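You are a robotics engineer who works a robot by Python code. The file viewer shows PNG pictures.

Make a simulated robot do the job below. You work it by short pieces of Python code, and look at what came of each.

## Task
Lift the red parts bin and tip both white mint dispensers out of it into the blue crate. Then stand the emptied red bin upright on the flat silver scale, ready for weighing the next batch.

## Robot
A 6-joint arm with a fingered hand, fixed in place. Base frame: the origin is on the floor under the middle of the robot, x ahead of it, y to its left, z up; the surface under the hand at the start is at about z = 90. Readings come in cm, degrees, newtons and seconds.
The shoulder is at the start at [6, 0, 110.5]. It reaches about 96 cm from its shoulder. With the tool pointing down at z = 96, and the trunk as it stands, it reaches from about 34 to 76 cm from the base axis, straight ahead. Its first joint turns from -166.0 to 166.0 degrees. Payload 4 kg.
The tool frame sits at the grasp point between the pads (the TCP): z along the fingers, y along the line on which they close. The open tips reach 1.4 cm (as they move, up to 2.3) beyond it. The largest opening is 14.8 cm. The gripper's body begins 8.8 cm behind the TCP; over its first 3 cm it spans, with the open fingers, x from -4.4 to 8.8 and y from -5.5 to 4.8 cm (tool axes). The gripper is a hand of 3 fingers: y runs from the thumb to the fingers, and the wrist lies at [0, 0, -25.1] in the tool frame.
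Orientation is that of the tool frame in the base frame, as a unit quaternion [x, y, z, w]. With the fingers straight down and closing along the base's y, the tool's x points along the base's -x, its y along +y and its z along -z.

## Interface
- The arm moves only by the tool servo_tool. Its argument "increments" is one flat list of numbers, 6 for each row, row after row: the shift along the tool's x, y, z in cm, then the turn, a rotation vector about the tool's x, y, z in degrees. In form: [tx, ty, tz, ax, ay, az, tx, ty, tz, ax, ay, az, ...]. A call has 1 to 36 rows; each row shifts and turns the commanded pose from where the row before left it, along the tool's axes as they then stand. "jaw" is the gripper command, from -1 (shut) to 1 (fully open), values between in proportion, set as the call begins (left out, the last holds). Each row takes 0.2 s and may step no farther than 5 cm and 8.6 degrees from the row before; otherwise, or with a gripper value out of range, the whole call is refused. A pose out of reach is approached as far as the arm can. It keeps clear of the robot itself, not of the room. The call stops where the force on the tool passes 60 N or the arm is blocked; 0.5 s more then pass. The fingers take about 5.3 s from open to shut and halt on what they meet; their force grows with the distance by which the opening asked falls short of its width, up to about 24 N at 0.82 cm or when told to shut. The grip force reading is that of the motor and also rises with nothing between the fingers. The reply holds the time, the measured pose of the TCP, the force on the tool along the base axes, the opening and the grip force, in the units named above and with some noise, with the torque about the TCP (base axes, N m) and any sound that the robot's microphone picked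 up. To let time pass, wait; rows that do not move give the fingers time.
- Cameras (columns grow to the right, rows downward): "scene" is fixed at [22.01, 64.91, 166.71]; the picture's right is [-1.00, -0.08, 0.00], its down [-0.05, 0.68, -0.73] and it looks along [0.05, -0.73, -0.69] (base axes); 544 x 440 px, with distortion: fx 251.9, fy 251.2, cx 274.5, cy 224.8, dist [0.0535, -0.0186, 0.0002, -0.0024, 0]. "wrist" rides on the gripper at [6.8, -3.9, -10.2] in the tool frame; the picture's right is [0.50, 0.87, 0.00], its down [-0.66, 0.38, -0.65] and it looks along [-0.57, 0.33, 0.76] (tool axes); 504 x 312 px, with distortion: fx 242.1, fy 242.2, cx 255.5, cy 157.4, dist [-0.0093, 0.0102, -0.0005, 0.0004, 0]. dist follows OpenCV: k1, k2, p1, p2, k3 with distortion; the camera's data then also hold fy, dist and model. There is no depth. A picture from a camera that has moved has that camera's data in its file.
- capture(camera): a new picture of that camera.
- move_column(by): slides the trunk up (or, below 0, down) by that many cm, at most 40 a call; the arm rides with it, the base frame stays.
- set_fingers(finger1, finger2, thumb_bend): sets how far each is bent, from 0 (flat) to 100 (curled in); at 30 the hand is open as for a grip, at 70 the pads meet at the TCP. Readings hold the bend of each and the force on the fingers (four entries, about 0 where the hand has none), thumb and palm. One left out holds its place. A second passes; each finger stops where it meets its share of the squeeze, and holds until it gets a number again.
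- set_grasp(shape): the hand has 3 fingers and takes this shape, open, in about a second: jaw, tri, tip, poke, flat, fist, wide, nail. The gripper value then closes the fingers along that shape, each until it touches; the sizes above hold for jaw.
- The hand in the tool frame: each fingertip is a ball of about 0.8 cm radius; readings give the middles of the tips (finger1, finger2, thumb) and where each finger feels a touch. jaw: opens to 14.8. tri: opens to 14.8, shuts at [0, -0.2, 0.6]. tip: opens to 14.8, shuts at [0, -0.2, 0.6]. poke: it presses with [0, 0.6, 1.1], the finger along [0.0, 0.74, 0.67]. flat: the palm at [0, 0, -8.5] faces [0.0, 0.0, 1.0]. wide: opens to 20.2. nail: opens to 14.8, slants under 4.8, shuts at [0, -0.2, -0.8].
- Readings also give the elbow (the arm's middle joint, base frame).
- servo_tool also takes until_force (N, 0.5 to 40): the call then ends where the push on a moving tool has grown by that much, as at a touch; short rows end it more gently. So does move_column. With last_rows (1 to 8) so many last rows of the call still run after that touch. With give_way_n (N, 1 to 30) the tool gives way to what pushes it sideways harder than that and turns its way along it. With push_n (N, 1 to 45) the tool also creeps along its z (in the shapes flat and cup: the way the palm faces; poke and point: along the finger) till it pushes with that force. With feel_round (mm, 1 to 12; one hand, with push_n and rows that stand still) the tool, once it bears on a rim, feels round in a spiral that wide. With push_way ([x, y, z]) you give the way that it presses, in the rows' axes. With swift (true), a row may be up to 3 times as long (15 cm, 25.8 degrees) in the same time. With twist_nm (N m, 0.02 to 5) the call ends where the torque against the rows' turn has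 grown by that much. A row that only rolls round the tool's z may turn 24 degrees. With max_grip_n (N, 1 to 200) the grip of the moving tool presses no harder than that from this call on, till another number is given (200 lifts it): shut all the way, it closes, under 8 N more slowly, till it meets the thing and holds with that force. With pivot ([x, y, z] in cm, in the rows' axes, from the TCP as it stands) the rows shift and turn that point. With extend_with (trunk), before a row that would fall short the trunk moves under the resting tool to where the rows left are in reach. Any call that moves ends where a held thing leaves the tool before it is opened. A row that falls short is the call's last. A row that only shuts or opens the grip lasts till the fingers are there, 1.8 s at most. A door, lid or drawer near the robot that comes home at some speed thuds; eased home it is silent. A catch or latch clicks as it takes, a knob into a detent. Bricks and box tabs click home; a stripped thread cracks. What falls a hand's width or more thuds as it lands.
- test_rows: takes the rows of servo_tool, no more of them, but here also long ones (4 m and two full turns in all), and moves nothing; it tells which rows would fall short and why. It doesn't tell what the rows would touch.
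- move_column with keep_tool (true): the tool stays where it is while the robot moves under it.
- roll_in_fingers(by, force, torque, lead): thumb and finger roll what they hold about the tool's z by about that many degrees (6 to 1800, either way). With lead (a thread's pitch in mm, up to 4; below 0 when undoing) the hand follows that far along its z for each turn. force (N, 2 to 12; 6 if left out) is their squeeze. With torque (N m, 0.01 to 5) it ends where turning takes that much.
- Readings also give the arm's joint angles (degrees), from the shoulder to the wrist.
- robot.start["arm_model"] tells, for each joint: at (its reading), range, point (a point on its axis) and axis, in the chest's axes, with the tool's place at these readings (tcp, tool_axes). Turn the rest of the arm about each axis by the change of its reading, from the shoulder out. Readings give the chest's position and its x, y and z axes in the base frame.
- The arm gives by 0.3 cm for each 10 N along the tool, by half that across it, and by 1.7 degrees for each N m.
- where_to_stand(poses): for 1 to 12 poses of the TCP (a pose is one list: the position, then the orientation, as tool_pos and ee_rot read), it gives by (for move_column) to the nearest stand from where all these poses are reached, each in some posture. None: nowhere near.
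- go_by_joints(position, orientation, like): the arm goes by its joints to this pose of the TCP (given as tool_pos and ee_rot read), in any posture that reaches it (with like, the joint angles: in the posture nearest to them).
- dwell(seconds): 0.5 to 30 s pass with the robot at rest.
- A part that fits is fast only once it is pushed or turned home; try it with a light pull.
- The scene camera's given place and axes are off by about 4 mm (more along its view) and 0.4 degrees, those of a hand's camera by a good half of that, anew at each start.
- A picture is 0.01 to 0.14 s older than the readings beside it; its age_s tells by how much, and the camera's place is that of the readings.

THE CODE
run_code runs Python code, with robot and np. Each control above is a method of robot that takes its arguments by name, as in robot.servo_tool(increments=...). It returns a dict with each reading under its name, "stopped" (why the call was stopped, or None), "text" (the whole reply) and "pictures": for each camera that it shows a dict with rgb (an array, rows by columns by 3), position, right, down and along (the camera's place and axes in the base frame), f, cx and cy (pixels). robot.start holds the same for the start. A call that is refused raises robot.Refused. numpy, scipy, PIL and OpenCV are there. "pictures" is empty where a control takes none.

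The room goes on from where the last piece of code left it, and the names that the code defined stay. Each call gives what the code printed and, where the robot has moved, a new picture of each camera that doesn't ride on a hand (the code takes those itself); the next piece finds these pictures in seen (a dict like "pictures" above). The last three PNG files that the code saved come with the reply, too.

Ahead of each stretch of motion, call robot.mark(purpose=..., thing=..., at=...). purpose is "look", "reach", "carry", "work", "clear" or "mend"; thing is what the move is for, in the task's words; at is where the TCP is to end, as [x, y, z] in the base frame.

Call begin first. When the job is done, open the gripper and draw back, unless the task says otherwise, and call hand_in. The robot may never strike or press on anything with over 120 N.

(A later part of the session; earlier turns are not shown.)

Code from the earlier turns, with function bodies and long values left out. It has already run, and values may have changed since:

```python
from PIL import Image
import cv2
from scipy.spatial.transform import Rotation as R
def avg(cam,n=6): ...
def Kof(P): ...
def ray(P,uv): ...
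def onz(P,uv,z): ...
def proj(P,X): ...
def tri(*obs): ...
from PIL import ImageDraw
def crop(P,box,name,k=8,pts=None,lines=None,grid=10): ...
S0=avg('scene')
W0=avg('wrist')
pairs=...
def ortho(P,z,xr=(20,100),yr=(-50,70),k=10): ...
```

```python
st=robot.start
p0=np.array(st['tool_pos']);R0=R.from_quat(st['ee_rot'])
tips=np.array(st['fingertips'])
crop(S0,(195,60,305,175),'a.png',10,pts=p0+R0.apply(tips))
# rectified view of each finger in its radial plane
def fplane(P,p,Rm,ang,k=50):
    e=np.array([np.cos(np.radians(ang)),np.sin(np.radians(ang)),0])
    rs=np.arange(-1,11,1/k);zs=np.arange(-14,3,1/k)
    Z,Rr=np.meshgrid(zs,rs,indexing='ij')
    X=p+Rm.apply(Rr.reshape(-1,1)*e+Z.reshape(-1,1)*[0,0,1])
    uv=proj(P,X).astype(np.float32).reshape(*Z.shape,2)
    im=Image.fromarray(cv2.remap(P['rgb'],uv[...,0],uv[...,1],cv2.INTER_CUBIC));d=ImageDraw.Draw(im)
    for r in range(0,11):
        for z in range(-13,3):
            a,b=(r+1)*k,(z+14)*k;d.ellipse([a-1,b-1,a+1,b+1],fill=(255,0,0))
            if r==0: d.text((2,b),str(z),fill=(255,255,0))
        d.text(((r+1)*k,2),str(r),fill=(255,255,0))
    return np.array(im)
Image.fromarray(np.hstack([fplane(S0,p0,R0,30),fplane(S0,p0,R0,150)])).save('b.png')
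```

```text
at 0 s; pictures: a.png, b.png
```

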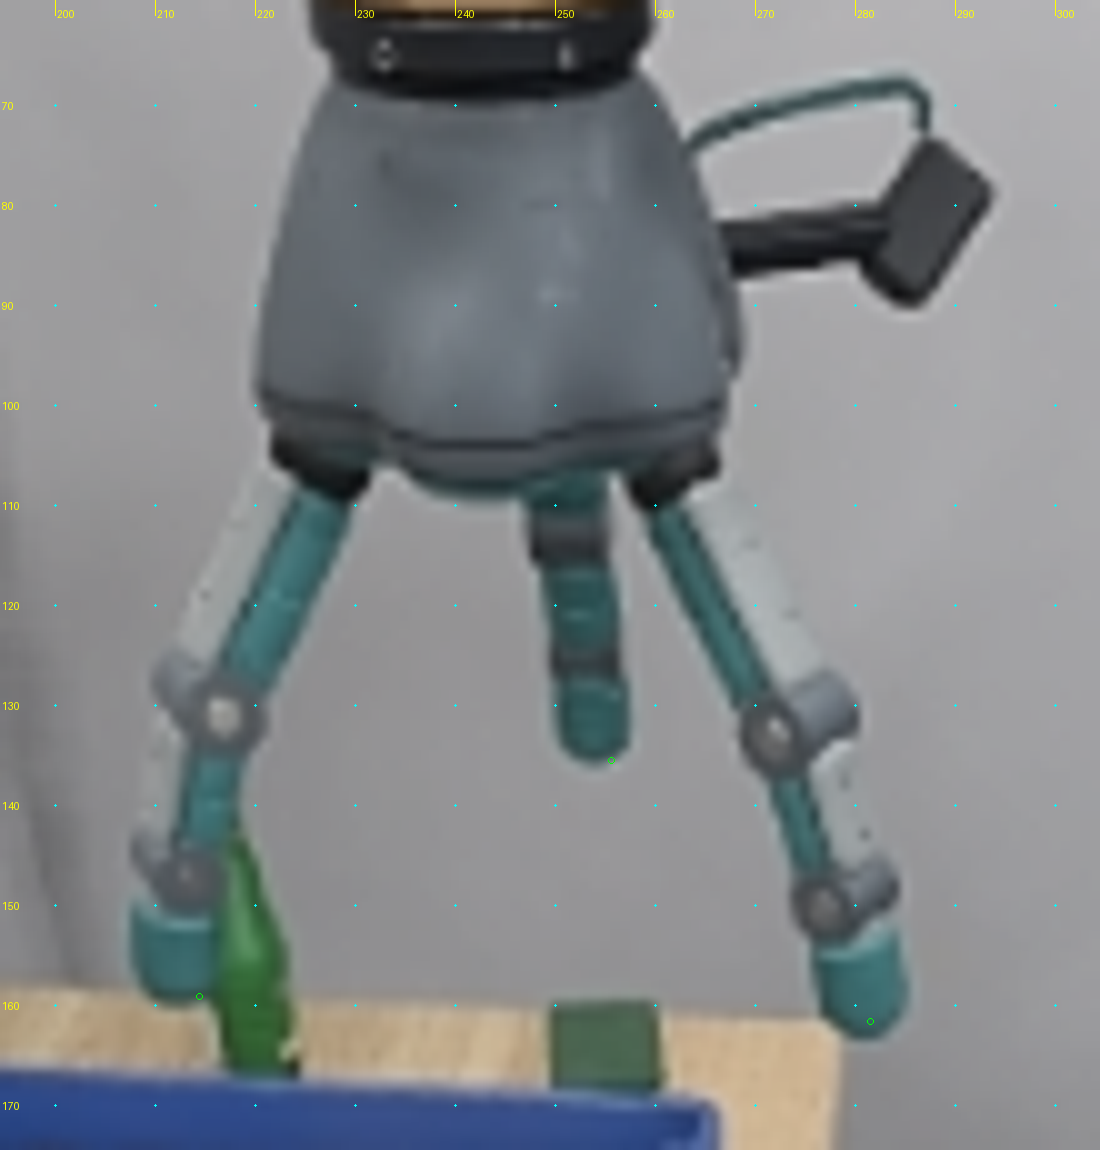

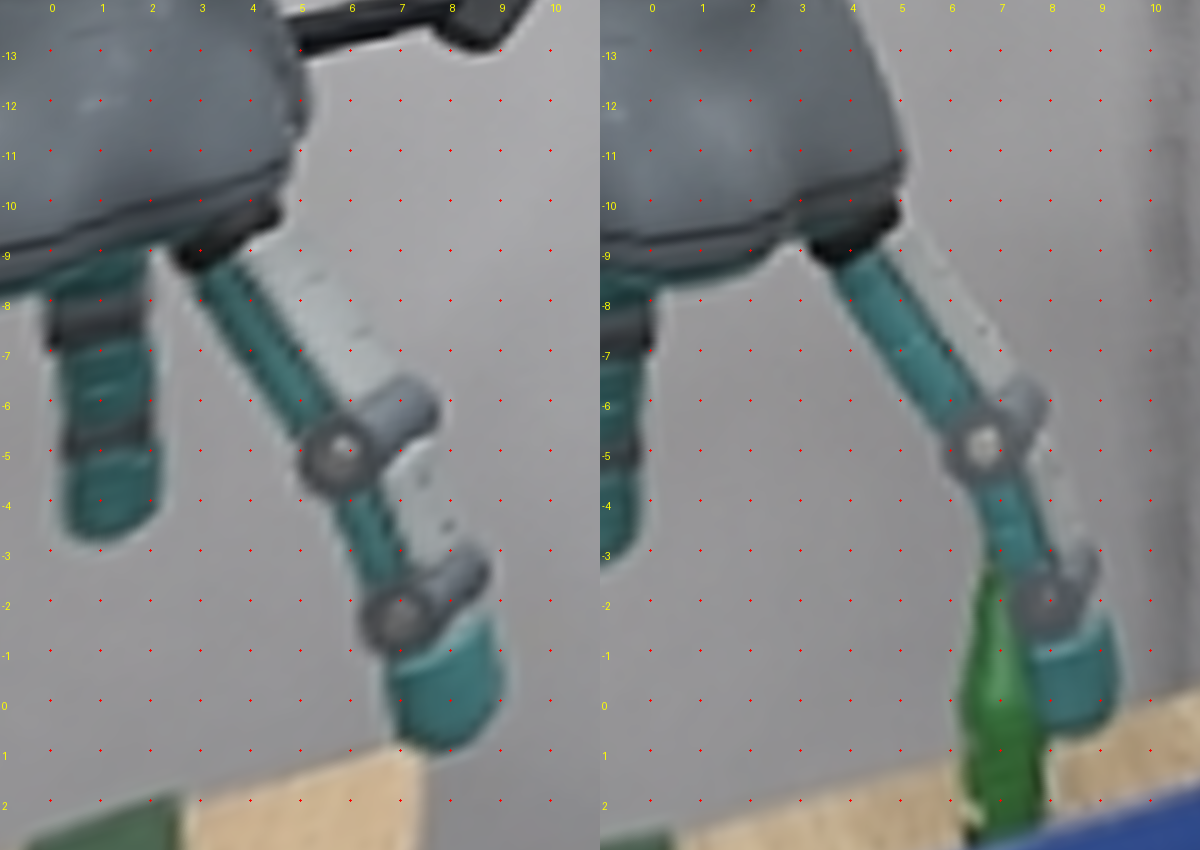

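```python
from scipy.optimize import least_squares
am=st['arm_model']; AT=np.array(am['at']); PT=np.array(am['point']); AX=np.array(am['axis']); RG=np.array(am['range'])
IDX=[0,1,3,4,5,6]
chest=np.array(st['chest position'])
def fk(q,ch=None):
    ch=chest if ch is None else ch
    Rm=np.eye(3);t=np.zeros(3);pts=[]
    for qi,i in zip(q,IDX):
        pts.append(Rm@PT[i]+t+ch)
        Ri=R.from_rotvec(AX[i]/np.linalg.norm(AX[i])*np.radians(qi-AT[i])).as_matrix()
        t=Rm@(PT[i]-Ri@PT[i])+t;Rm=Rm@Ri
    return Rm@np.array(am['tcp'])+t+ch,R.from_matrix(Rm@np.array(am['tool_axes']).T),np.array(pts)
def ik(p,Rm,q0,ch=None):
    def f(q):
        a,b,_=fk(q,ch);return np.r_[a-p,np.degrees((b*Rm.inv()).as_rotvec())*.5]
    r=least_squares(f,q0);return r.x,np.linalg.norm(r.fun)
q0=AT[IDX]
Rdown=R.from_quat([0,1,0,0])
Ry=lambda a:R.from_euler('y',a,degrees=True);Rz=lambda a:R.from_euler('z',a,degrees=True);Rx=lambda a:R.from_euler('x',a,degrees=True)
def interp(pa,Ra,pb,Rb,s): return pa+(pb-pa)*s, R.from_rotvec((Rb*Ra.inv()).as_rotvec()*s)*Ra
def follow(poses,q,show=1,ch=None):
    for i,(p,Rm) in enumerate(poses):
        q,e=ik(p,Rm,q,ch);pts=fk(q,ch)[2]
        if show and (i%show==0 or i==len(poses)-1): print(i,p.round(1),q.round(0),round(e,2),'elb',pts[2].round(0),'w',pts[4].round(0))
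    return q
phi=30
Rg=Ry(-phi)*Rdown; print(Rg.as_matrix().round(2))
pg=np.array([41.5,31.0,98.])
qg=follow([interp(p0,R0,pg,Rg,s) for s in np.linspace(0,1,9)],q0,2)
print('lift'); pl=pg+[0,0,22]
ql=follow([interp(pg,Rg,pl,Rg,s) for s in np.linspace(0,1,5)],qg,2)
for yaw,pc in ((90,[59,-14,120]),(120,[56,-12,120]),(-120,[45,-20,120]),(-150,[42,-18,120])):
    print('yaw',yaw);pc=np.array(pc,float)
    q=follow([(pl+(pc-pl)*s,Rz(yaw*s)*Rg) for s in np.linspace(0,1,13)],ql,4)
    q=follow([(pc+[0,0,-4*s],Rz(yaw)*Ry(130*s)*Rg) for s in np.linspace(0,1,14)],q,3)
print('side');pc=np.array([52,-24,120.])
q=follow([(pl+(pc-pl)*s,Rg) for s in np.linspace(0,1,13)],ql,4)
q=follow([(pc+[0,0,3*s],Rx(-130*s)*Rg) for s in np.linspace(0,1,14)],q,2)
```

```text
[[-0.87  0.    0.5 ]
 [ 0.    1.    0.  ]
 [-0.5   0.   -0.87]]
0 [ 31.2  13.6 140.7] [ -28.   -3.   70.  -62.  150. -124.] 0.0 elb [  7.   1. 150.] w [ 31.  14. 166.]
2 [ 33.8  17.9 130. ] [-36.  -7.  94. -37. 104. -86.] 0.0 elb [  5.  -0. 150.] w [ 30.  18. 155.]
4 [ 36.3  22.3 119.4] [-43.  -3. 111. -32.  72. -62.] 0.0 elb [  7.   1. 150.] w [ 30.  22. 144.]
6 [ 38.9  26.6 108.7] [-49.   8. 122. -39.  45. -33.] 0.0 elb [ 12.   7. 149.] w [ 29.  27. 132.]
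8 [41.5 31.  98. ] [-54.  24. 125. -74.  30.  15.] 0.0 elb [ 18.  16. 145.] w [ 29.  31. 120.]
lift
0 [41.5 31.  98. ] [-54.  24. 125. -74.  30.  15.] 0.0 elb [ 18.  16. 145.] w [ 29.  31. 120.]
2 [ 41.5  31.  109. ] [-54.  13. 118. -52.  44. -18.] 0.0 elb [ 13.  10. 148.] w [ 29.  31. 131.]
4 [ 41.5  31.  120. ] [-54.   6. 104. -47.  64. -39.] 0.0 elb [ 11.   6. 149.] w [ 29.  31. 142.]
yaw 90
0 [ 41.5  31.  120. ] [-54.   6. 104. -47.  64. -39.] 0.0 elb [ 11.   6. 149.] w [ 29.  31. 142.]
4 [ 47.3  16.  120. ] [ -18.   -3.  115.   -2.   45. -120.] 0.0 elb [  8.   0. 150.] w [ 36.  10. 142.]
8 [ 53.2   1.  120. ] [  14.   11.   98.   10.   77. -197.] 0.0 elb [ 17.  -3. 148.] w [ 47. -10. 142.]
12 [ 59. -14. 120.] [  27.   40.   51.  -19.  128. -250.] 0.0 elb [ 31. -13. 138.] w [ 59. -27. 142.]
0 [ 59. -14. 120.] [  27.   40.   51.  -19.  128. -250.] 0.0 elb [ 31. -13. 138.] w [ 59. -27. 142.]
3 [ 59.  -14.  119.1] [  15.   31.   62.  -33.  105. -228.] 0.0 elb [ 29.  -6. 142.] w [ 59. -14. 144.]
6 [ 59.  -14.  118.2] [   2.   28.   75.  -59.   93. -202.] 0.0 elb [ 28.  -1. 143.] w [ 59.  -1. 140.]
9 [ 59.  -14.  117.2] [  -8.   33.   86.  -90.   99. -181.] 0.0 elb [ 30.   4. 141.] w [ 59.   8. 130.]
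12 [ 59.  -14.  116.3] [ -12.   44.   93. -123.  121. -175.] 0.0 elb [ 35.   6. 136.] w [ 59.  11. 116.]
13 [ 59. -14. 116.] [ -11.   48.   94. -136.  133. -178.] 0.0 elb [ 37.   6. 134.] w [ 59.  11. 112.]
yaw 120
0 [ 41.5  31.  120. ] [-54.   6. 104. -47.  64. -39.] 0.0 elb [ 11.   6. 149.] w [ 29.  31. 142.]
4 [ 46.3  16.7 120. ] [ -16.   -3.  115.    5.   49. -138.] 0.0 elb [  8.   0. 150.] w [ 37.   9. 142.]
8 [ 51.2   2.3 120. ] [  13.   14.   94.    4.   91. -219.] 0.0 elb [ 19.  -3. 148.] w [ 49. -10. 142.]
12 [ 56. -12. 120.] [  22.   43.   44.  -48.  157. -295.] 0.0 elb [ 34. -11. 136.] w [ 62. -23. 142.]
0 [ 56. -12. 120.] [  22.   43.   44.  -48.  157. -295.] 0.0 elb [ 34. -11. 136.] w [ 62. -23. 142.]
3 [ 56.  -12.  119.1] [  14.   25.   73.  -30.   99. -254.] 0.0 elb [ 25.  -5. 144.] w [ 56. -12. 144.]
6 [ 56.  -12.  118.2] [   2.   14.   97.  -49.   66. -215.] 0.0 elb [ 19.  -0. 148.] w [ 50.  -1. 140.]
9 [ 56.  -12.  117.2] [ -10.   15.  116.  -96.   66. -166.] 0.0 elb [ 20.   2. 147.] w [ 45.   7. 130.]
12 [ 56.  -12.  116.3] [ -15.   29.  127. -135.  101. -145.] 0.0 elb [ 28.   6. 143.] w [ 43.  10. 116.]
13 [ 56. -12. 116.] [ -14.   35.  127. -147.  117. -146.] 0.0 elb [ 31.   6. 140.] w [ 44.   9. 112.]
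yaw -120
0 [ 41.5  31.  120. ] [-54.   6. 104. -47.  64. -39.] 0.0 elb [ 11.   6. 149.] w [ 29.  31. 142.]
4 [ 42.7  14.  120. ] [-39.   1. 111. -55.  78. -20.] 0.0 elb [ 10.   3. 150.] w [ 33.  22. 142.]
8 [ 43.8  -3.  120. ] [-15.   4. 107. -57.  88. -11.] 0.0 elb [ 12.   2. 149.] w [ 42.   9. 142.]
12 [ 45. -20. 120.] [ 11.  17.  89. -60. 102.  -8.] 0.0 elb [ 21.  -3. 147.] w [ 51.  -9. 142.]
0 [ 45. -20. 120.] [ 11.  17.  89. -60. 102.  -8.] 0.0 elb [ 21.  -3. 147.] w [ 51.  -9. 142.]
3 [ 45.  -20.  119.1] [ 27.  13.  91. -27.  91. -24.] 0.0 elb [ 17.  -6. 148.] w [ 45. -20. 144.]
6 [ 45.  -20.  118.2] [ 43.  16.  94.   1.  94. -50.] 0.0 elb [ 17. -10. 147.] w [ 39. -31. 140.]
9 [ 45.  -20.  117.2] [ 54.  25.  99.  17. 110. -77.] 0.0 elb [ 18. -16. 144.] w [ 34. -39. 130.]
12 [ 45.  -20.  116.3] [  58.   39.  104.   17.  135. -106.] 0.0 elb [ 21. -23. 139.] w [ 32. -42. 116.]
13 [ 45. -20. 116.] [  57.   44.  105.   11.  148. -120.] 0.0 elb [ 22. -25. 136.] w [ 33. -41. 112.]
yaw -150
0 [ 41.5  31.  120. ] [-54.   6. 104. -47.  64. -39.] 0.0 elb [ 11.   6. 149.] w [ 29.  31. 142.]
4 [ 41.7  14.7 120. ] [-41.   4. 107. -57.  86. -13.] 0.0 elb [ 11.   4. 149.] w [ 34.  24. 142.]
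8 [ 41.8  -1.7 120. ] [-16.   7. 103. -59. 102.   0.] 0.0 elb [ 15.   2. 149.] w [ 44.  11. 142.]
12 [ 42. -18. 120.] [ 14.  20.  84. -62. 120.   6.] 0.0 elb [ 23.  -4. 146.] w [ 53. -12. 142.]
0 [ 42. -18. 120.] [ 14.  20.  84. -62. 120.   6.] 0.0 elb [ 23.  -4. 146.] w [ 53. -12. 142.]
3 [ 42.  -18.  119.1] [ 27.   8.  98. -26.  89.   7.] 0.0 elb [ 14.  -4. 149.] w [ 42. -18. 144.]
6 [ 42.  -18.  118.2] [ 44.   2. 113.  14.  71. -19.] 0.0 elb [ 10.  -3. 150.] w [ 31. -24. 140.]
9 [ 42.  -18.  117.2] [ 59.   7. 127.  45.  82. -64.] 0.0 elb [ 10.  -7. 149.] w [ 23. -29. 130.]
12 [ 42.  -18.  116.3] [  65.   25.  136.   49.  112. -107.] 0.0 elb [ 14. -18. 145.] w [ 20. -31. 116.]
13 [ 42. -18. 116.] [  64.   32.  137.   43.  125. -123.] 0.0 elb [ 17. -22. 142.] w [ 21. -30. 112.]
side
0 [ 41.5  31.  120. ] [-54.   6. 104. -47.  64. -39.] 0.0 elb [ 11.   6. 149.] w [ 29.  31. 142.]
4 [ 45.   12.7 120. ] [-26.  -7. 119. -32.  49. -66.] 0.0 elb [  5.  -0. 150.] w [ 32.  13. 142.]
8 [ 48.5  -5.7 120. ] [  11.   -5.  117.   -3.   45. -118.] 0.0 elb [  6.  -0. 150.] w [ 36.  -6. 142.]
12 [ 52. -24. 120.] [  36.   10.   99.    8.   56. -153.] 0.0 elb [ 15.  -6. 148.] w [ 39. -24. 142.]
0 [ 52. -24. 120.] [  36.   10.   99.    8.   56. -153.] 0.0 elb [ 15.  -6. 148.] w [ 39. -24. 142.]
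2 [ 52.  -24.  120.5] [  26.    5.  108.  -14.   37. -128.] 0.0 elb [ 12.  -3. 149.] w [ 39. -17. 141.]
4 [ 52.  -24.  120.9] [ 17.   3. 116. -64.  33. -84.] 0.0 elb [ 12.  -2. 149.] w [ 39. -10. 138.]
6 [ 52.  -24.  121.4] [   9.    5.  124. -107.   49.  -55.] 0.0 elb [ 13.  -1. 149.] w [ 39.  -5. 132.]
8 [ 52.  -24.  121.8] [   5.   12.  131. -134.   74.  -50.] 0.0 elb [ 18.  -1. 148.] w [ 39.  -3. 126.]
10 [ 52.  -24.  122.3] [   5.   21.  135. -158.  103.  -56.] 0.0 elb [ 24.  -1. 146.] w [ 39.  -3. 119.]
12 [ 52.  -24.  122.8] [   9.   32.  137. -188.  138.  -77.] 0.0 elb [ 30.  -4. 142.] w [ 39.  -5. 112.]
13 [ 52. -24. 123.] [  12.   37.  136. -218.  165. -104.] 0.0 elb [ 32.  -6. 140.] w [ 39.  -7. 109.]
at 0 s; pictures: none, as the robot has not moved
```

```python
last=dict(st)
def cur(): return np.array(last['tool_pos'],float),R.from_quat(last['ee_rot'])
def rows_of(poses,start=None):
    p,Rm=cur() if start is None else start
    out=[]
    for pn,Rn in poses:
        out.append(np.r_[Rm.inv().apply(pn-p),np.degrees((Rm.inv()*Rn).as_rotvec())]);p,Rm=pn,Rn
    return np.array(out)
def ease(n,a=0.3):
    t=(np.arange(n)+.5)/n; v=np.minimum(1,np.minimum(t,1-t)/a); return np.cumsum(v)/v.sum()
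def go(poses,start=None,**kw):
    global last
    r=rows_of(poses,start)
    print('rows',len(r),'max',np.linalg.norm(r[:,:3],axis=1).max().round(2),np.linalg.norm(r[:,3:],axis=1).max().round(2))
    last=robot.servo_tool(increments=[float(x) for x in r.ravel()],**kw);print(last['text']);return last
def bez(P,s):
    P=[np.array(p,float) for p in P]
    while len(P)>1: P=[a+(b-a)*s for a,b in zip(P,P[1:])]
    return P[0]
phi=33;Rg=Ry(-phi)*Rdown
ppre=np.array([39.3,31.3,110.]);pg=np.array([43.2,30.5,98.6])
path=[(bez([p0,[36.5,28.5,123],ppre],s),interp(p0,R0,ppre,Rg,s)[1]) for s in ease(14)]
t=robot.test_rows(increments=[float(x) for x in rows_of(path+[(pg,Rg)]).ravel()]);print(t['text'])
robot.mark(purpose='reach',thing='red parts bin',at=ppre.tolist())
go(path,jaw=-0.19)
S1=avg('scene');W1=avg('wrist')
crop(W1,(0,0,504,312),'a.png',3,grid=20)
crop(S1,(130,160,330,400),'b.png',5,grid=20)
```

```text
every row is in reach
fingertips at the last pose, as now bent (base frame): [[37.6, 34.5, 94.4], [49.5, 34.5, 102.2], [43.6, 22.2, 98.3]]
rows 14 max 4.28 3.36
t: 4.1
tool_pos: [39.25, 31.22, 110.15]
ee_rot: [0.002, 0.96, 0.0, 0.282]
wrist_force: [-0.4, 0.1, -0.1]
wrist_torque: [0.0, -0.02, 0.01]
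width: 5.73
grip_force: 0.0
shape: jaw
bend: [54.0, 54.0, 55.0]
finger forces: [0.0, 0.0, 0.1, 0.0, 0.0, 0.1]
fingertips: [[3.31, 1.86, 0.57], [-3.21, 1.9, 0.6], [0.06, -3.72, 0.61]]
joint angles: [-57.7, 10.0, 0.0, 119.9, -57.0, 47.1, -11.9]
elbow: [11.41, 8.83, 148.24]
joints allow a turn about the tool's z of: [180.0, -160.0]
trunk travel left (down, up): [-53.6, 5.4]
chest position: [0.05, 0.12, 110.45]
chest axes: [[1.0, 0.0, 0.0002], [0.0, 1.0, -0.0009], [-0.0002, 0.0009, 1.0]]
at 4 s; pictures: scene, a.png, b.png
```

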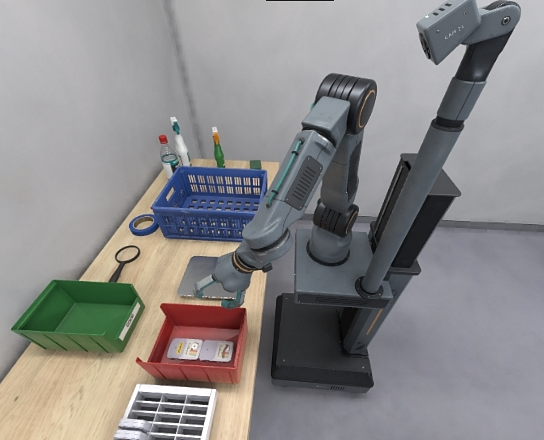

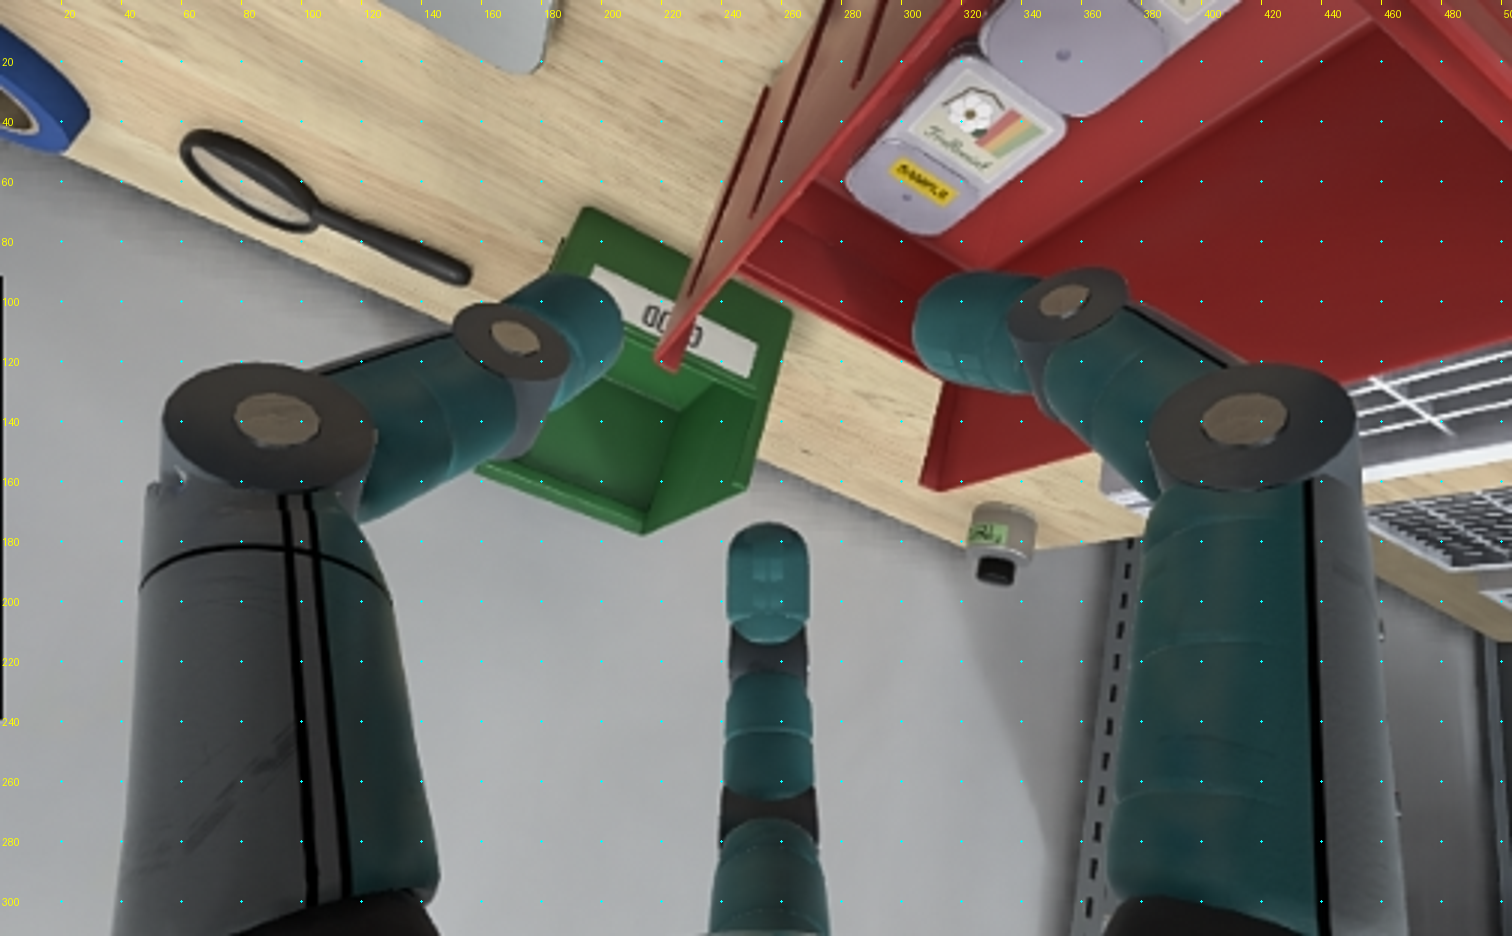

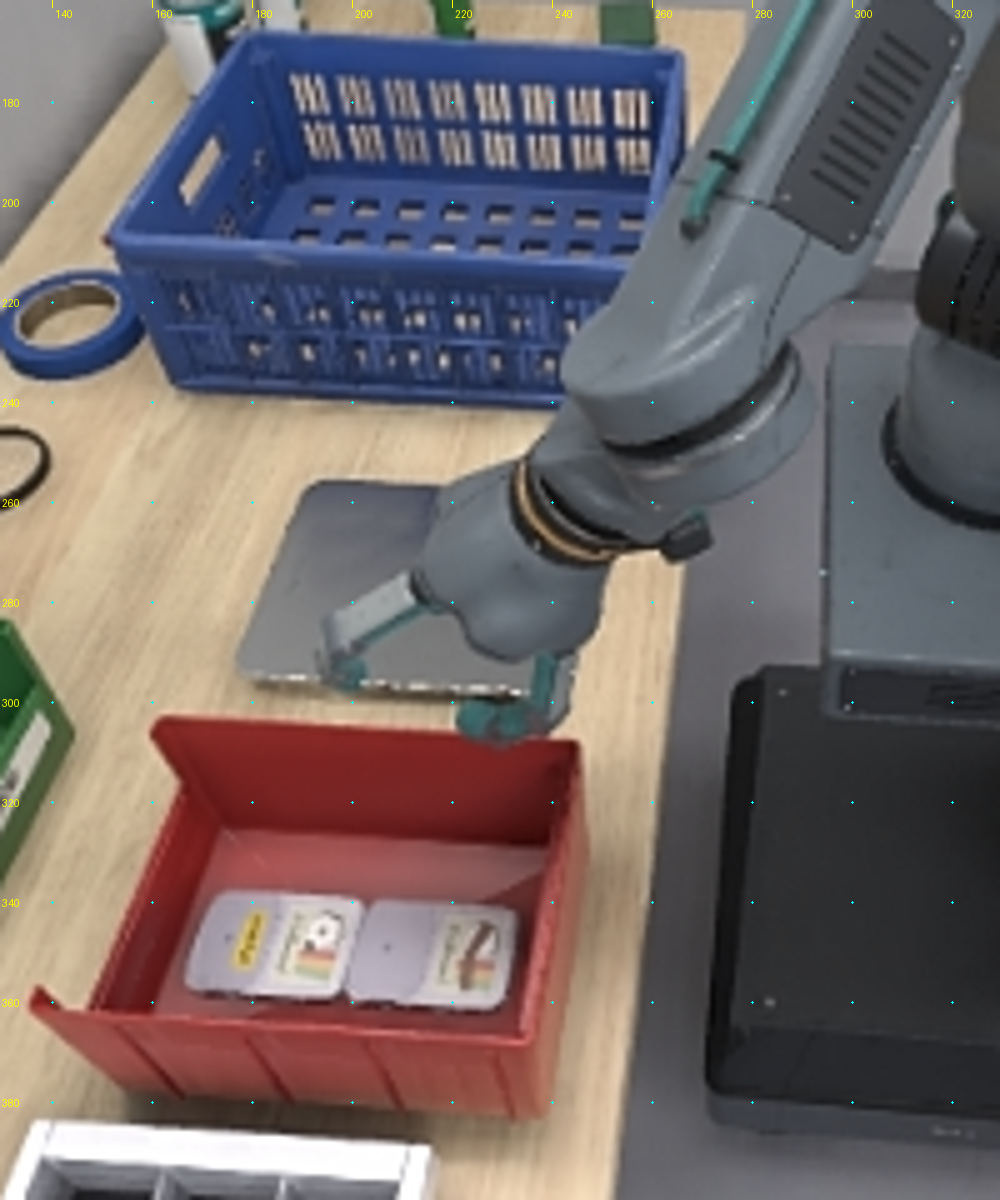

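```python
crop(W1,(205,0,365,170),'a.png',7)
crop(W1,(120,0,280,185),'b.png',6)
print(W1['position'])
```

```text
[ 27.91  27.42 115.13]
at 4 s; pictures: a.png, b.png
```

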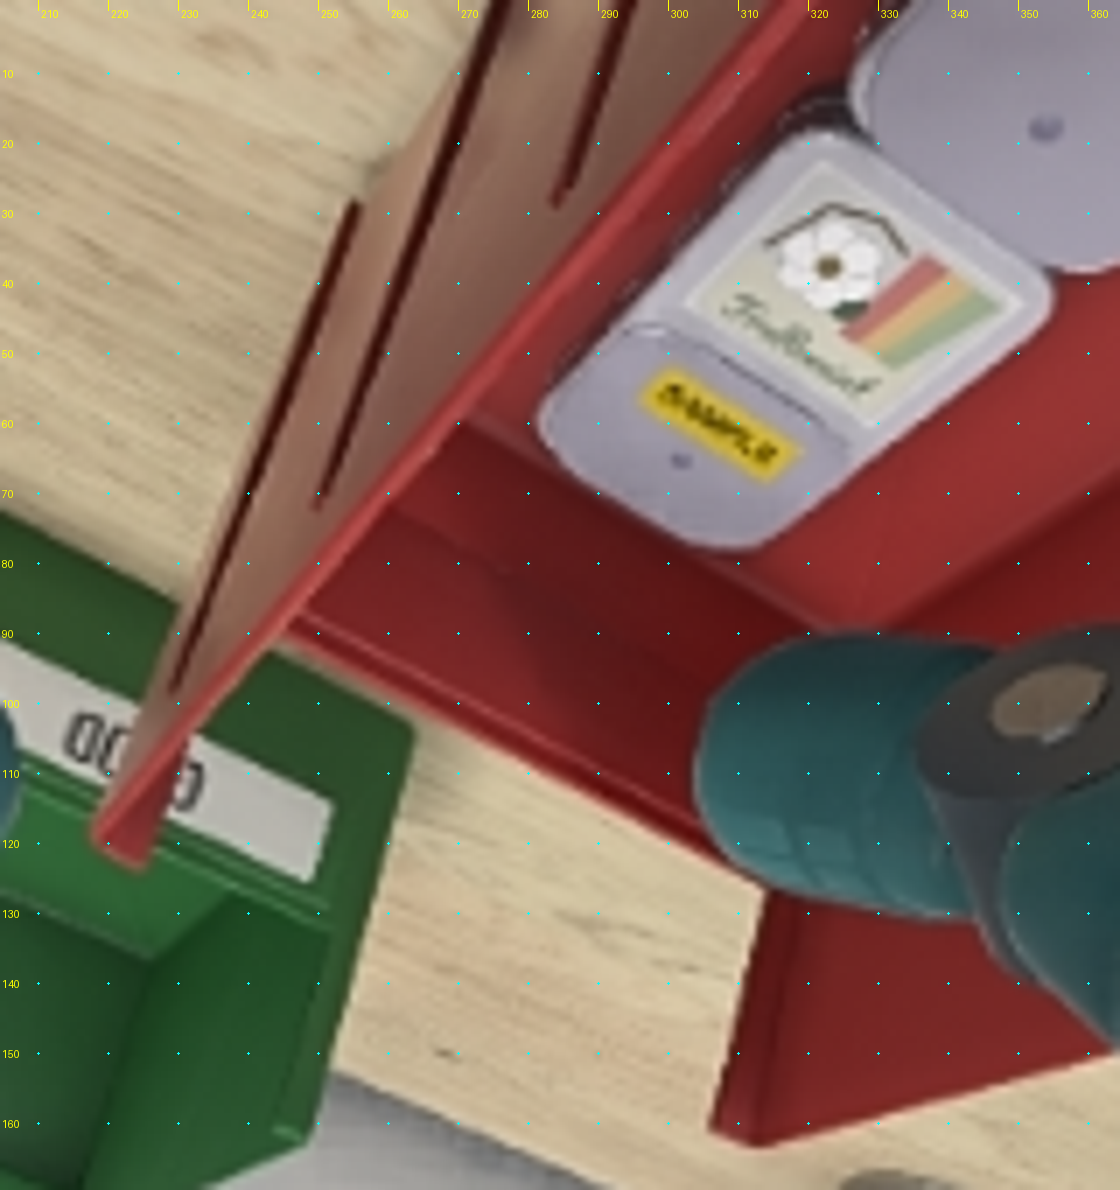

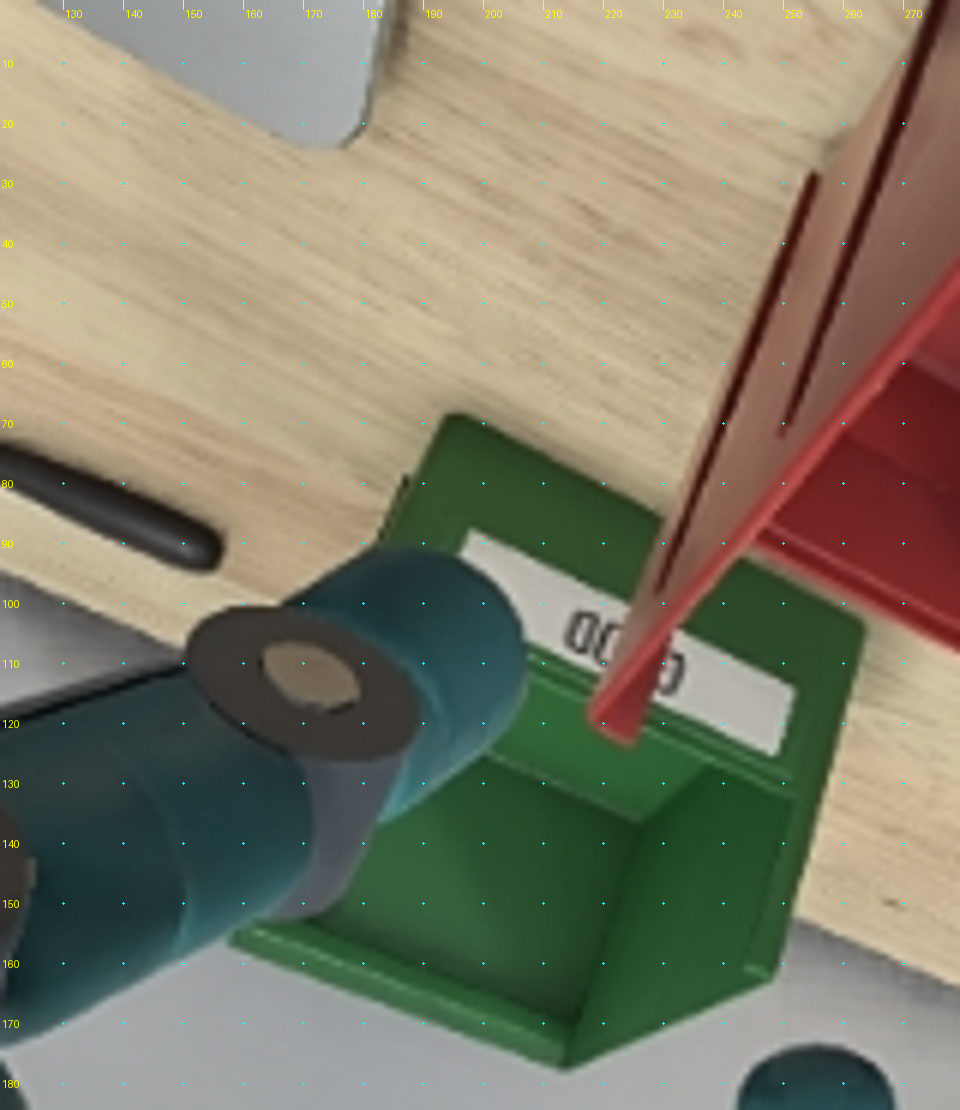

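```python
obs={
'btr':[(S0,(245,307.8)),(W0,(329.5,63.3))],
'btl':[(S0,(235.3,368.3)),(W0,(380.5,97))],
'ftr':[(S0,(161.5,302.6)),(W0,(268.6,143.3)),(W1,(217.5,120))],
'ftl':[(S0,(135.5,361.2)),(W0,(313.5,164)),(W1,(313,163.5))],
'ftl_in':[(S0,(137.3,356.5)),(W0,(310.8,162.7)),(W1,(306,161))],
'lipl':[(W0,(307.7,150)),(W1,(314,126.5))],
'dot1':[(S0,(207,349)),(W0,(315.4,96.6)),(W1,(354,18))],
'dot2':[(S0,(175.2,347)),(W0,(295.4,121)),(W1,(301.8,65.3))],
'o':[(S0,(194,345.6)),(W0,(304.2,106.2)),(W1,(322.8,37.5))],
'floor_fl':[(W0,(306,136)),(W1,(326.5,91))],
'rib_b':[(W0,(273.8,107.7)),(W1,(255,28.3))],
'rib_t':[(W0,(275.8,128)),(W1,(229.5,98))],
'rib2_t':[(W0,(289,110)),(W1,(250,72))],
'rib3_t':[(W0,(305,90)),(W1,(283.8,29))],
'button':[(S0,(240.8,263.3)),(W0,(219.1,16.3))],
'zero':[(S0,(237.3,278.7)),(W0,(245.4,34))],
'glass':[(S0,(127.3,253.8)),(W0,(154.7,146.2)),(W1,(82.7,59.5))],
'g_fl':[(S0,(12,329.5)),(W0,(239.5,219.8)),(W1,(214,178))],
'g_fr':[(S0,(53,280)),(W0,(199.5,207.5)),(W1,(157.5,156))],
'g_br':[(S0,(144.5,306)),(W0,(234.5,137.3)),(W1,(194.5,67.7))],
'crate_t':[(S0,(152,206.5)),(W0,(106.5,144.5))],
'crate_b':[(S0,(164,237)),(W0,(133,109))],
}
known=[(S0,(280.6,158.6),p0+R0.apply(tips[0])),(S0,(212.1,155.4),p0+R0.apply(tips[1])),(S0,(253.8,131.9),p0+R0.apply(tips[2]))]
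def corr(P,e):
    M=np.stack([P['right'],P['down'],P['along']],1);M2=M@R.from_rotvec(np.radians(e[3:])).as_matrix()
    Q=dict(P);Q['position']=P['position']+M@e[:3];Q['right'],Q['down'],Q['along']=M2.T;return Q
names=list(obs)
def C(P,x): return corr(P,x[:6] if P['rgb'].shape[1]==544 else x[6:12])
def res(x):
    r=list(x[:6]/[.3,.3,.6,.3,.3,.3])+list(x[6:12]/[.17,.17,.3,.17,.17,.17])
    for i,n in enumerate(names):
        for P,uv in obs[n]: r+=list((proj(C(P,x),x[12+3*i:15+3*i])[0]-uv)/.5)
    for P,uv,X in known: r+=list((proj(C(P,x),X)[0]-uv)/.8)
    return np.array(r)
x0=np.r_[np.zeros(12),np.concatenate([tri(*obs[n])[0] for n in names])]
sol=least_squares(res,x0,loss='soft_l1');E=sol.x[:12];print(E.round(2),np.sqrt(np.mean(sol.fun**2)))
for i,n in enumerate(names):print(n,sol.x[12+3*i:15+3*i].round(2))
Sc,Wc,W1c=C(S0,E),C(W0,E),C(W1,E)
print('rim',[onz(W1c,p,102.5).round(2) for p in [(316,0),(321,0),(265.5,60),(270.5,60)]])
print('ledge',[onz(W1c,p,102.5).round(2) for p in [(451,0),(503,47)]],[onz(Wc,p,102.5).round(2) for p in [(329,66.5),(375.5,96.5)]])
for z in (92,):
  print('scale S',[onz(Sc,p,z).round(1) for p in [(191,255),(249,257.7),(241,298.5),(175.3,294.3)]])
  print('scale W',[onz(Wc,p,z).round(1) for p in [(211,-3),(279.5,41),(235.5,113),(178,84.5)]])
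for z in (106,107):print(z,[onz(Sc,p,z).round(1) for p in [(152,206.5),(259.5,213),(266.5,169),(179,165.3)]])
print([onz(Sc,p,90).round(1) for p in [(164,237.3),(261,242.5),(267.5,198)]])
print('bin bottom', onz(Sc,(238.5,383),90).round(1), onz(Sc,(155,377.5),90).round(1),onz(Sc,(247.5,329),90).round(1),onz(Wc,(318.5,46),90).round(1), onz(Wc,(268,116),90).round(1))
crop(S1,(140,105,290,205),'a.png',8)
```

```text
[-0.18  0.26  0.46 -0.32  0.5   0.04 -0.01 -0.01  0.03 -0.09  0.    0.14] 0.5862552523816934
btr [ 32.11  31.26 102.47]
btl [ 32.08  45.89 102.43]
ftr [ 54.97  31.22 102.56]
ftl [ 54.97  45.77 102.49]
ftl_in [ 55.08  44.72 102.51]
lipl [55.23 44.9  96.8 ]
dot1 [42.37 38.52 92.04]
dot2 [51.24 38.5  91.95]
o [46.23 37.79 91.84]
floor_fl [54.73 45.39 90.29]
rib_b [51.05 31.04 91.04]
rib_t [ 51.    31.02 101.41]
rib2_t [ 45.26  31.01 101.59]
rib3_t [ 39.33  30.94 102.  ]
button [37.93  8.6  92.08]
zero [38.18 15.17 91.95]
glass [81.87  5.56 90.41]
g_fl [ 88.39  40.25 102.29]
g_fr [ 88.78  25.7  102.07]
g_br [66.21 26.06 90.15]
crate_t [ 70.4   -2.68 107.75]
crate_b [70.84 -2.82 91.46]
rim [array([ 36.28,  31.22, 102.5 ]), array([ 36.12,  31.43, 102.5 ]), array([ 42.03,  31.15, 102.5 ]), array([ 41.77,  31.44, 102.5 ])]
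ledge [array([ 32.64,  36.12, 102.5 ]), array([ 32.58,  40.36, 102.5 ])] [array([ 32.63,  31.6 , 102.5 ]), array([ 32.58,  44.82, 102.5 ])]
scale S [array([57.2,  5.9, 92. ]), array([35.4,  5.7, 92. ]), array([35.6, 22.6, 92. ]), array([57.1, 22.5, 92. ])]
scale W [array([35.6,  5.7, 92. ]), array([35.6, 22.6, 92. ]), array([57.4, 22.4, 92. ]), array([57.3,  5.8, 92. ])]
106 [array([ 71.8,  -4.6, 106. ]), array([ 32.1,  -4. , 106. ]), array([ 32.3, -34.3, 106. ]), array([ 71.9, -33.9, 106. ])]
107 [array([ 70.9,  -3.5, 107. ]), array([ 31.9,  -2.9, 107. ]), array([ 32.1, -32.6, 107. ]), array([ 71. , -32.3, 107. ])]
[array([72. , -4.1, 90. ]), array([32. , -4.1, 90. ]), array([ 32. , -33.8,  90. ])]
bin bottom [32.5 45.5 90. ] [54.5 45.5 90. ] [32.3 31.5 90. ] [32.2 31.8 90. ] [54.7 31.5 90. ]
at 4 s; pictures: a.png
```

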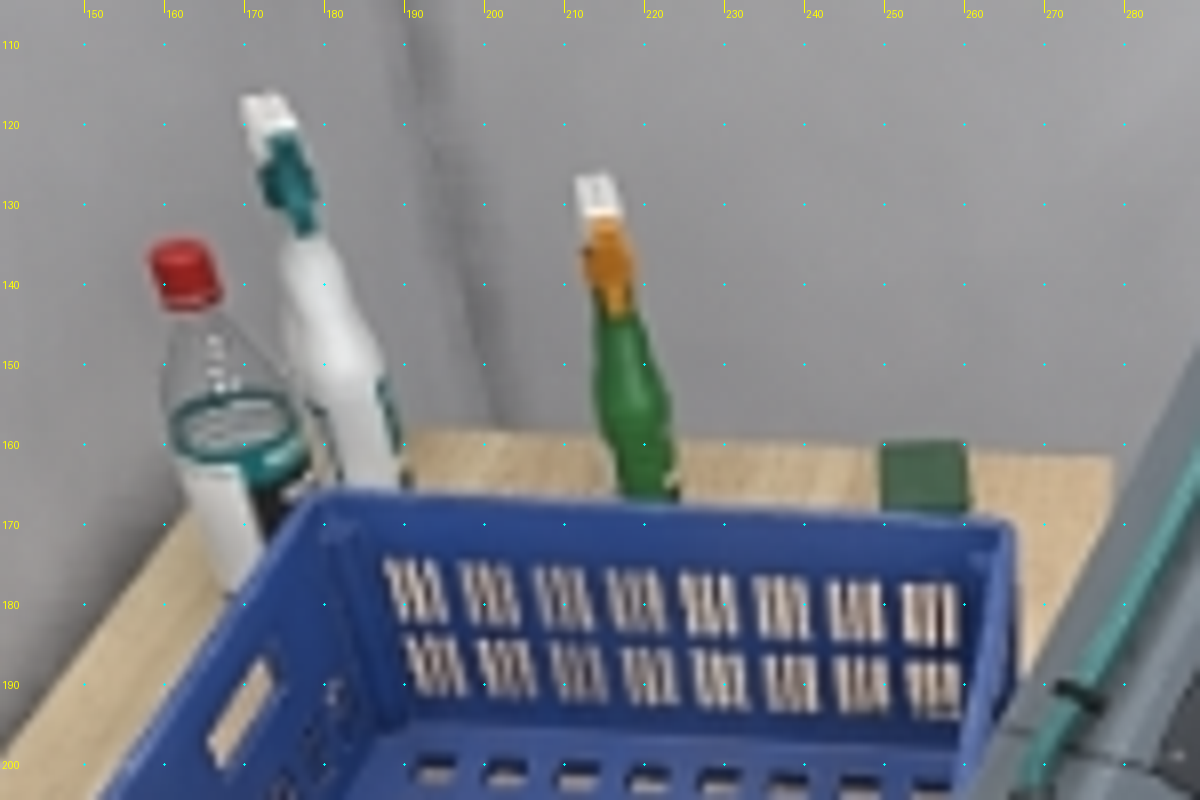

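```python
phi=37;Rg=Ry(-phi)*Rdown*Rx(-3);pg=np.array([43.0,30.95,98.9])
pa,Ra=cur()
path=[(bez([pa,[42.6,31.5,106.5],pg],s),interp(pa,Ra,pg,Rg,min(1,s*1.3))[1]) for s in ease(9)]
robot.mark(purpose='reach',thing='red parts bin',at=pg.tolist())
go(path)
if last['stopped'] is None and np.linalg.norm(last['wrist_force'])<2:
    last=robot.set_fingers(finger1=70,finger2=70,thumb_bend=100);print(last['text'])
S2=avg('scene');W2=avg('wrist')
crop(W2,(0,0,504,312),'a.png',3,grid=20)
crop(S2,(125,245,285,400),'b.png',7)
```

```text
rows 9 max 2.03 1.08
t: 6.3
tool_pos: [43.11, 31.0, 98.98]
ee_rot: [-0.009, 0.948, 0.024, 0.319]
wrist_force: [0.5, 0.7, -0.1]
wrist_torque: [0.0, -0.01, 0.03]
width: 5.77
grip_force: 0.0
shape: jaw
bend: [54.0, 54.0, 55.0]
finger forces: [0.0, 0.0, 0.0, 0.0, 0.0, 0.0]
fingertips: [[3.31, 1.86, 0.57], [-3.21, 1.9, 0.6], [0.06, -3.72, 0.61]]
joint angles: [-53.6, 23.6, 0.0, 129.1, -96.9, 31.4, 36.6]
elbow: [17.37, 15.52, 144.97]
joints allow a turn about the tool's z of: [130.0, -210.0]
trunk travel left (down, up): [-53.6, 5.4]
chest position: [0.0, 0.18, 110.6]
chest axes: [[1.0, 0.0, 0.0], [0.0, 1.0, -0.0011], [0.0, 0.0011, 1.0]]
t: 7.7
tool_pos: [43.15, 31.03, 98.94]
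ee_rot: [-0.009, 0.947, 0.024, 0.319]
wrist_force: [0.0, 0.2, 0.1]
mean force: [0.16, -0.17, -0.06]
wrist_torque: [0.1, 0.05, -0.05]
width: 1.36
grip_force: 16.4
shape: fingers
bend: [60.0, 60.0, 76.0]
finger forces: [9.5, 7.1, 0.0, 0.0, 15.9, 0.0]
fingertips: [[1.88, 1.42, 1.0], [-1.77, 1.45, 0.91], [0.01, 0.27, -0.67]]
touch: [[1.82, 1.02, 1.03], [-1.87, 0.86, 0.97], [-0.2, 0.72, -0.64]]
joint angles: [-53.5, 23.7, 0.0, 129.0, -97.0, 31.3, 36.9]
elbow: [17.32, 15.22, 144.76]
trunk travel left (down, up): [-53.6, 5.4]
chest position: [0.01, 0.18, 110.6]
chest axes: [[1.0, 0.0, -0.0001], [0.0, 1.0, -0.0011], [0.0001, 0.0011, 1.0]]
at 8 s; pictures: scene, a.png, b.png
```

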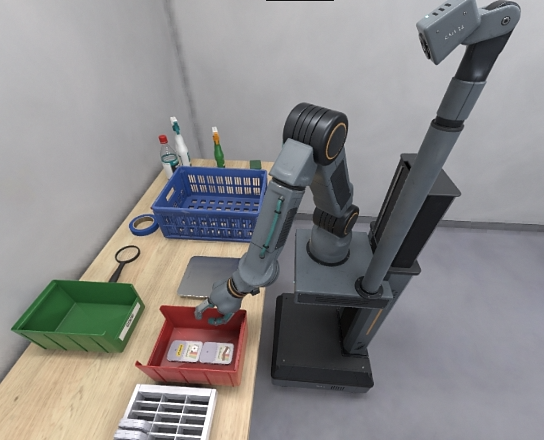

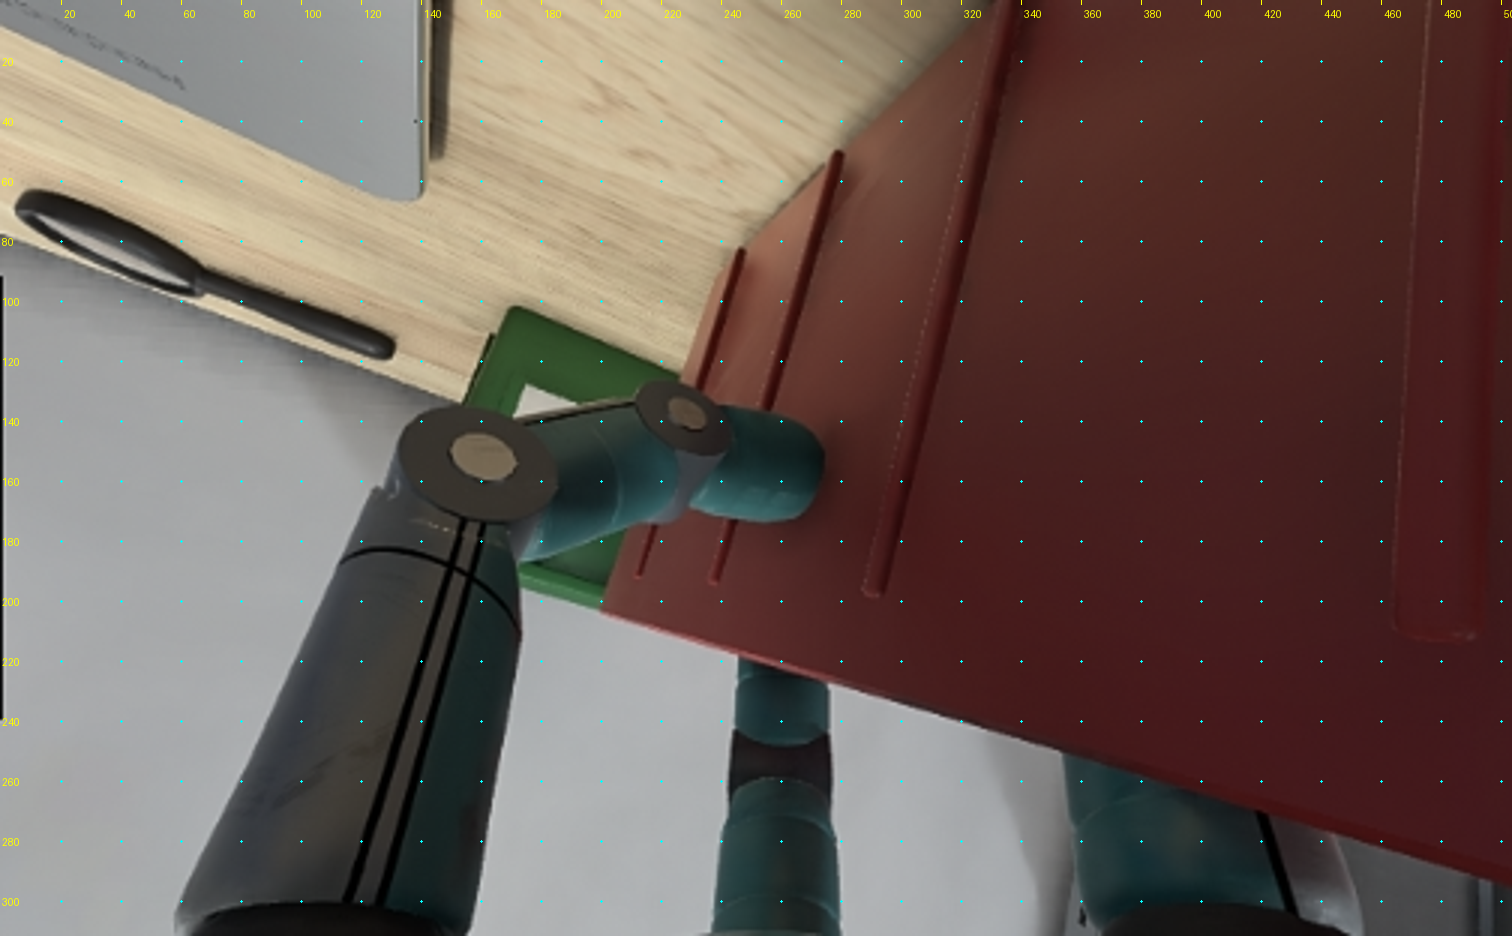

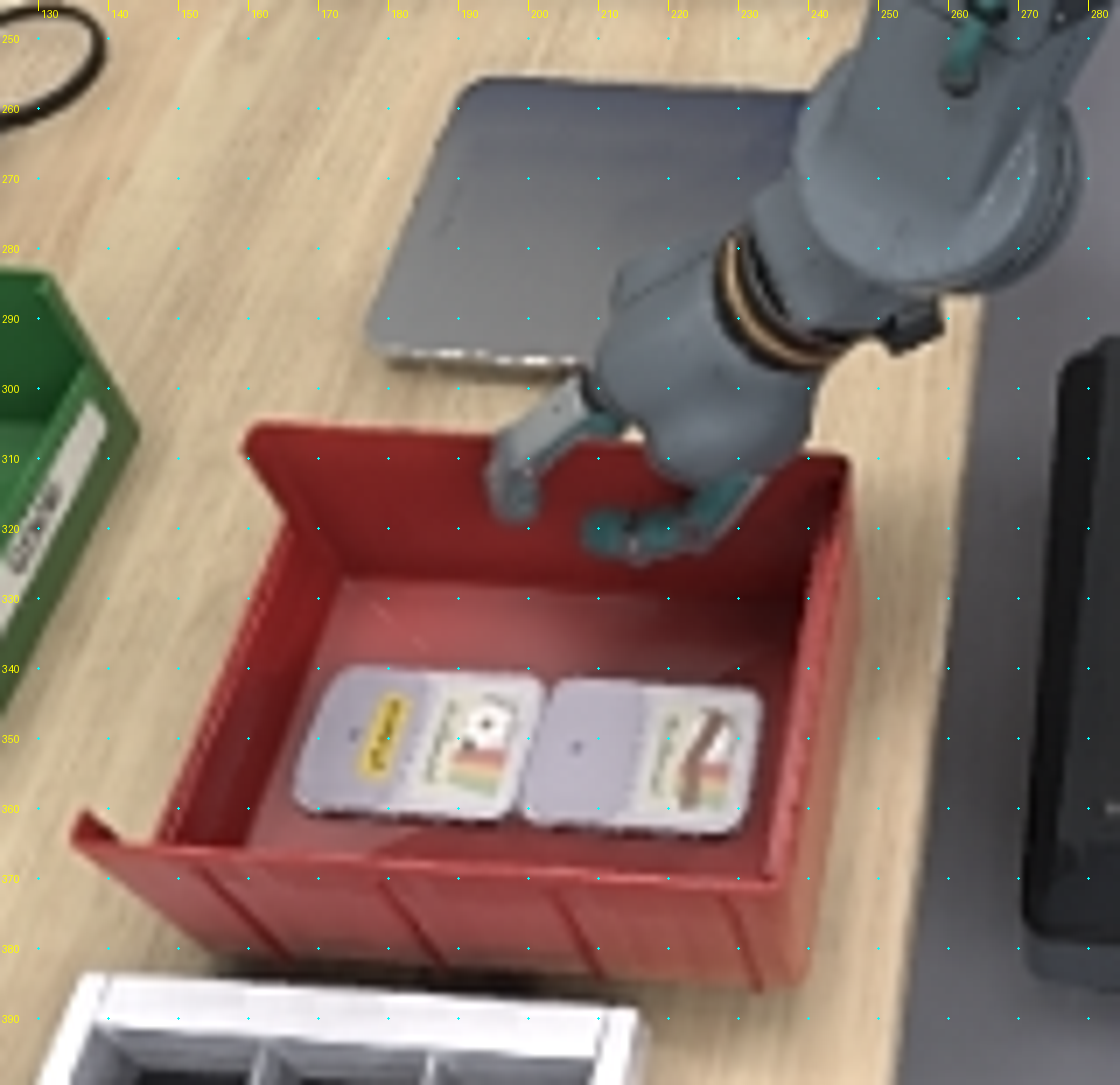

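```python
pG,RG_=cur();grip0=dict(last)
pl=np.array([43.5,28.0,116.])
path=[(bez([pG,pG+[0,-0.3,9],pl],s),RG_) for s in ease(11,0.4)]
robot.mark(purpose='carry',thing='red parts bin',at=pl.tolist())
go(path)
S3=avg('scene');W3=avg('wrist');lift=dict(last)
crop(W3,(0,0,504,312),'a.png',3,grid=20)
crop(S3,(110,180,300,400),'b.png',6)
```

```text
rows 11 max 2.64 0.0
t: 10.3
tool_pos: [43.41, 27.86, 116.09]
ee_rot: [-0.01, 0.948, 0.023, 0.318]
wrist_force: [0.3, 0.2, -3.8]
wrist_torque: [-0.26, 0.01, 0.0]
width: 1.38
grip_force: 21.1
shape: fingers
bend: [60.0, 61.0, 74.0]
finger forces: [9.5, 12.2, 0.0, 0.0, 21.3, 0.1]
fingertips: [[1.97, 1.39, 0.96], [-1.34, 1.86, 1.05], [-0.06, 0.44, -0.85]]
touch: [[1.79, 0.9, 0.95], [-2.86, 1.79, -1.19], [0.49, 0.83, -0.22]]
joint angles: [-49.7, 3.7, 0.0, 118.4, -55.1, 44.3, -22.6]
elbow: [10.19, 4.83, 149.23]
joints allow a turn about the tool's z of: [190.0, -150.0]
trunk travel left (down, up): [-53.6, 5.4]
chest position: [0.0, 0.16, 110.6]
chest axes: [[1.0, 0.0, 0.0], [0.0, 1.0, -0.0009], [0.0, 0.0009, 1.0]]
at 10 s; pictures: scene, a.png, b.png
```

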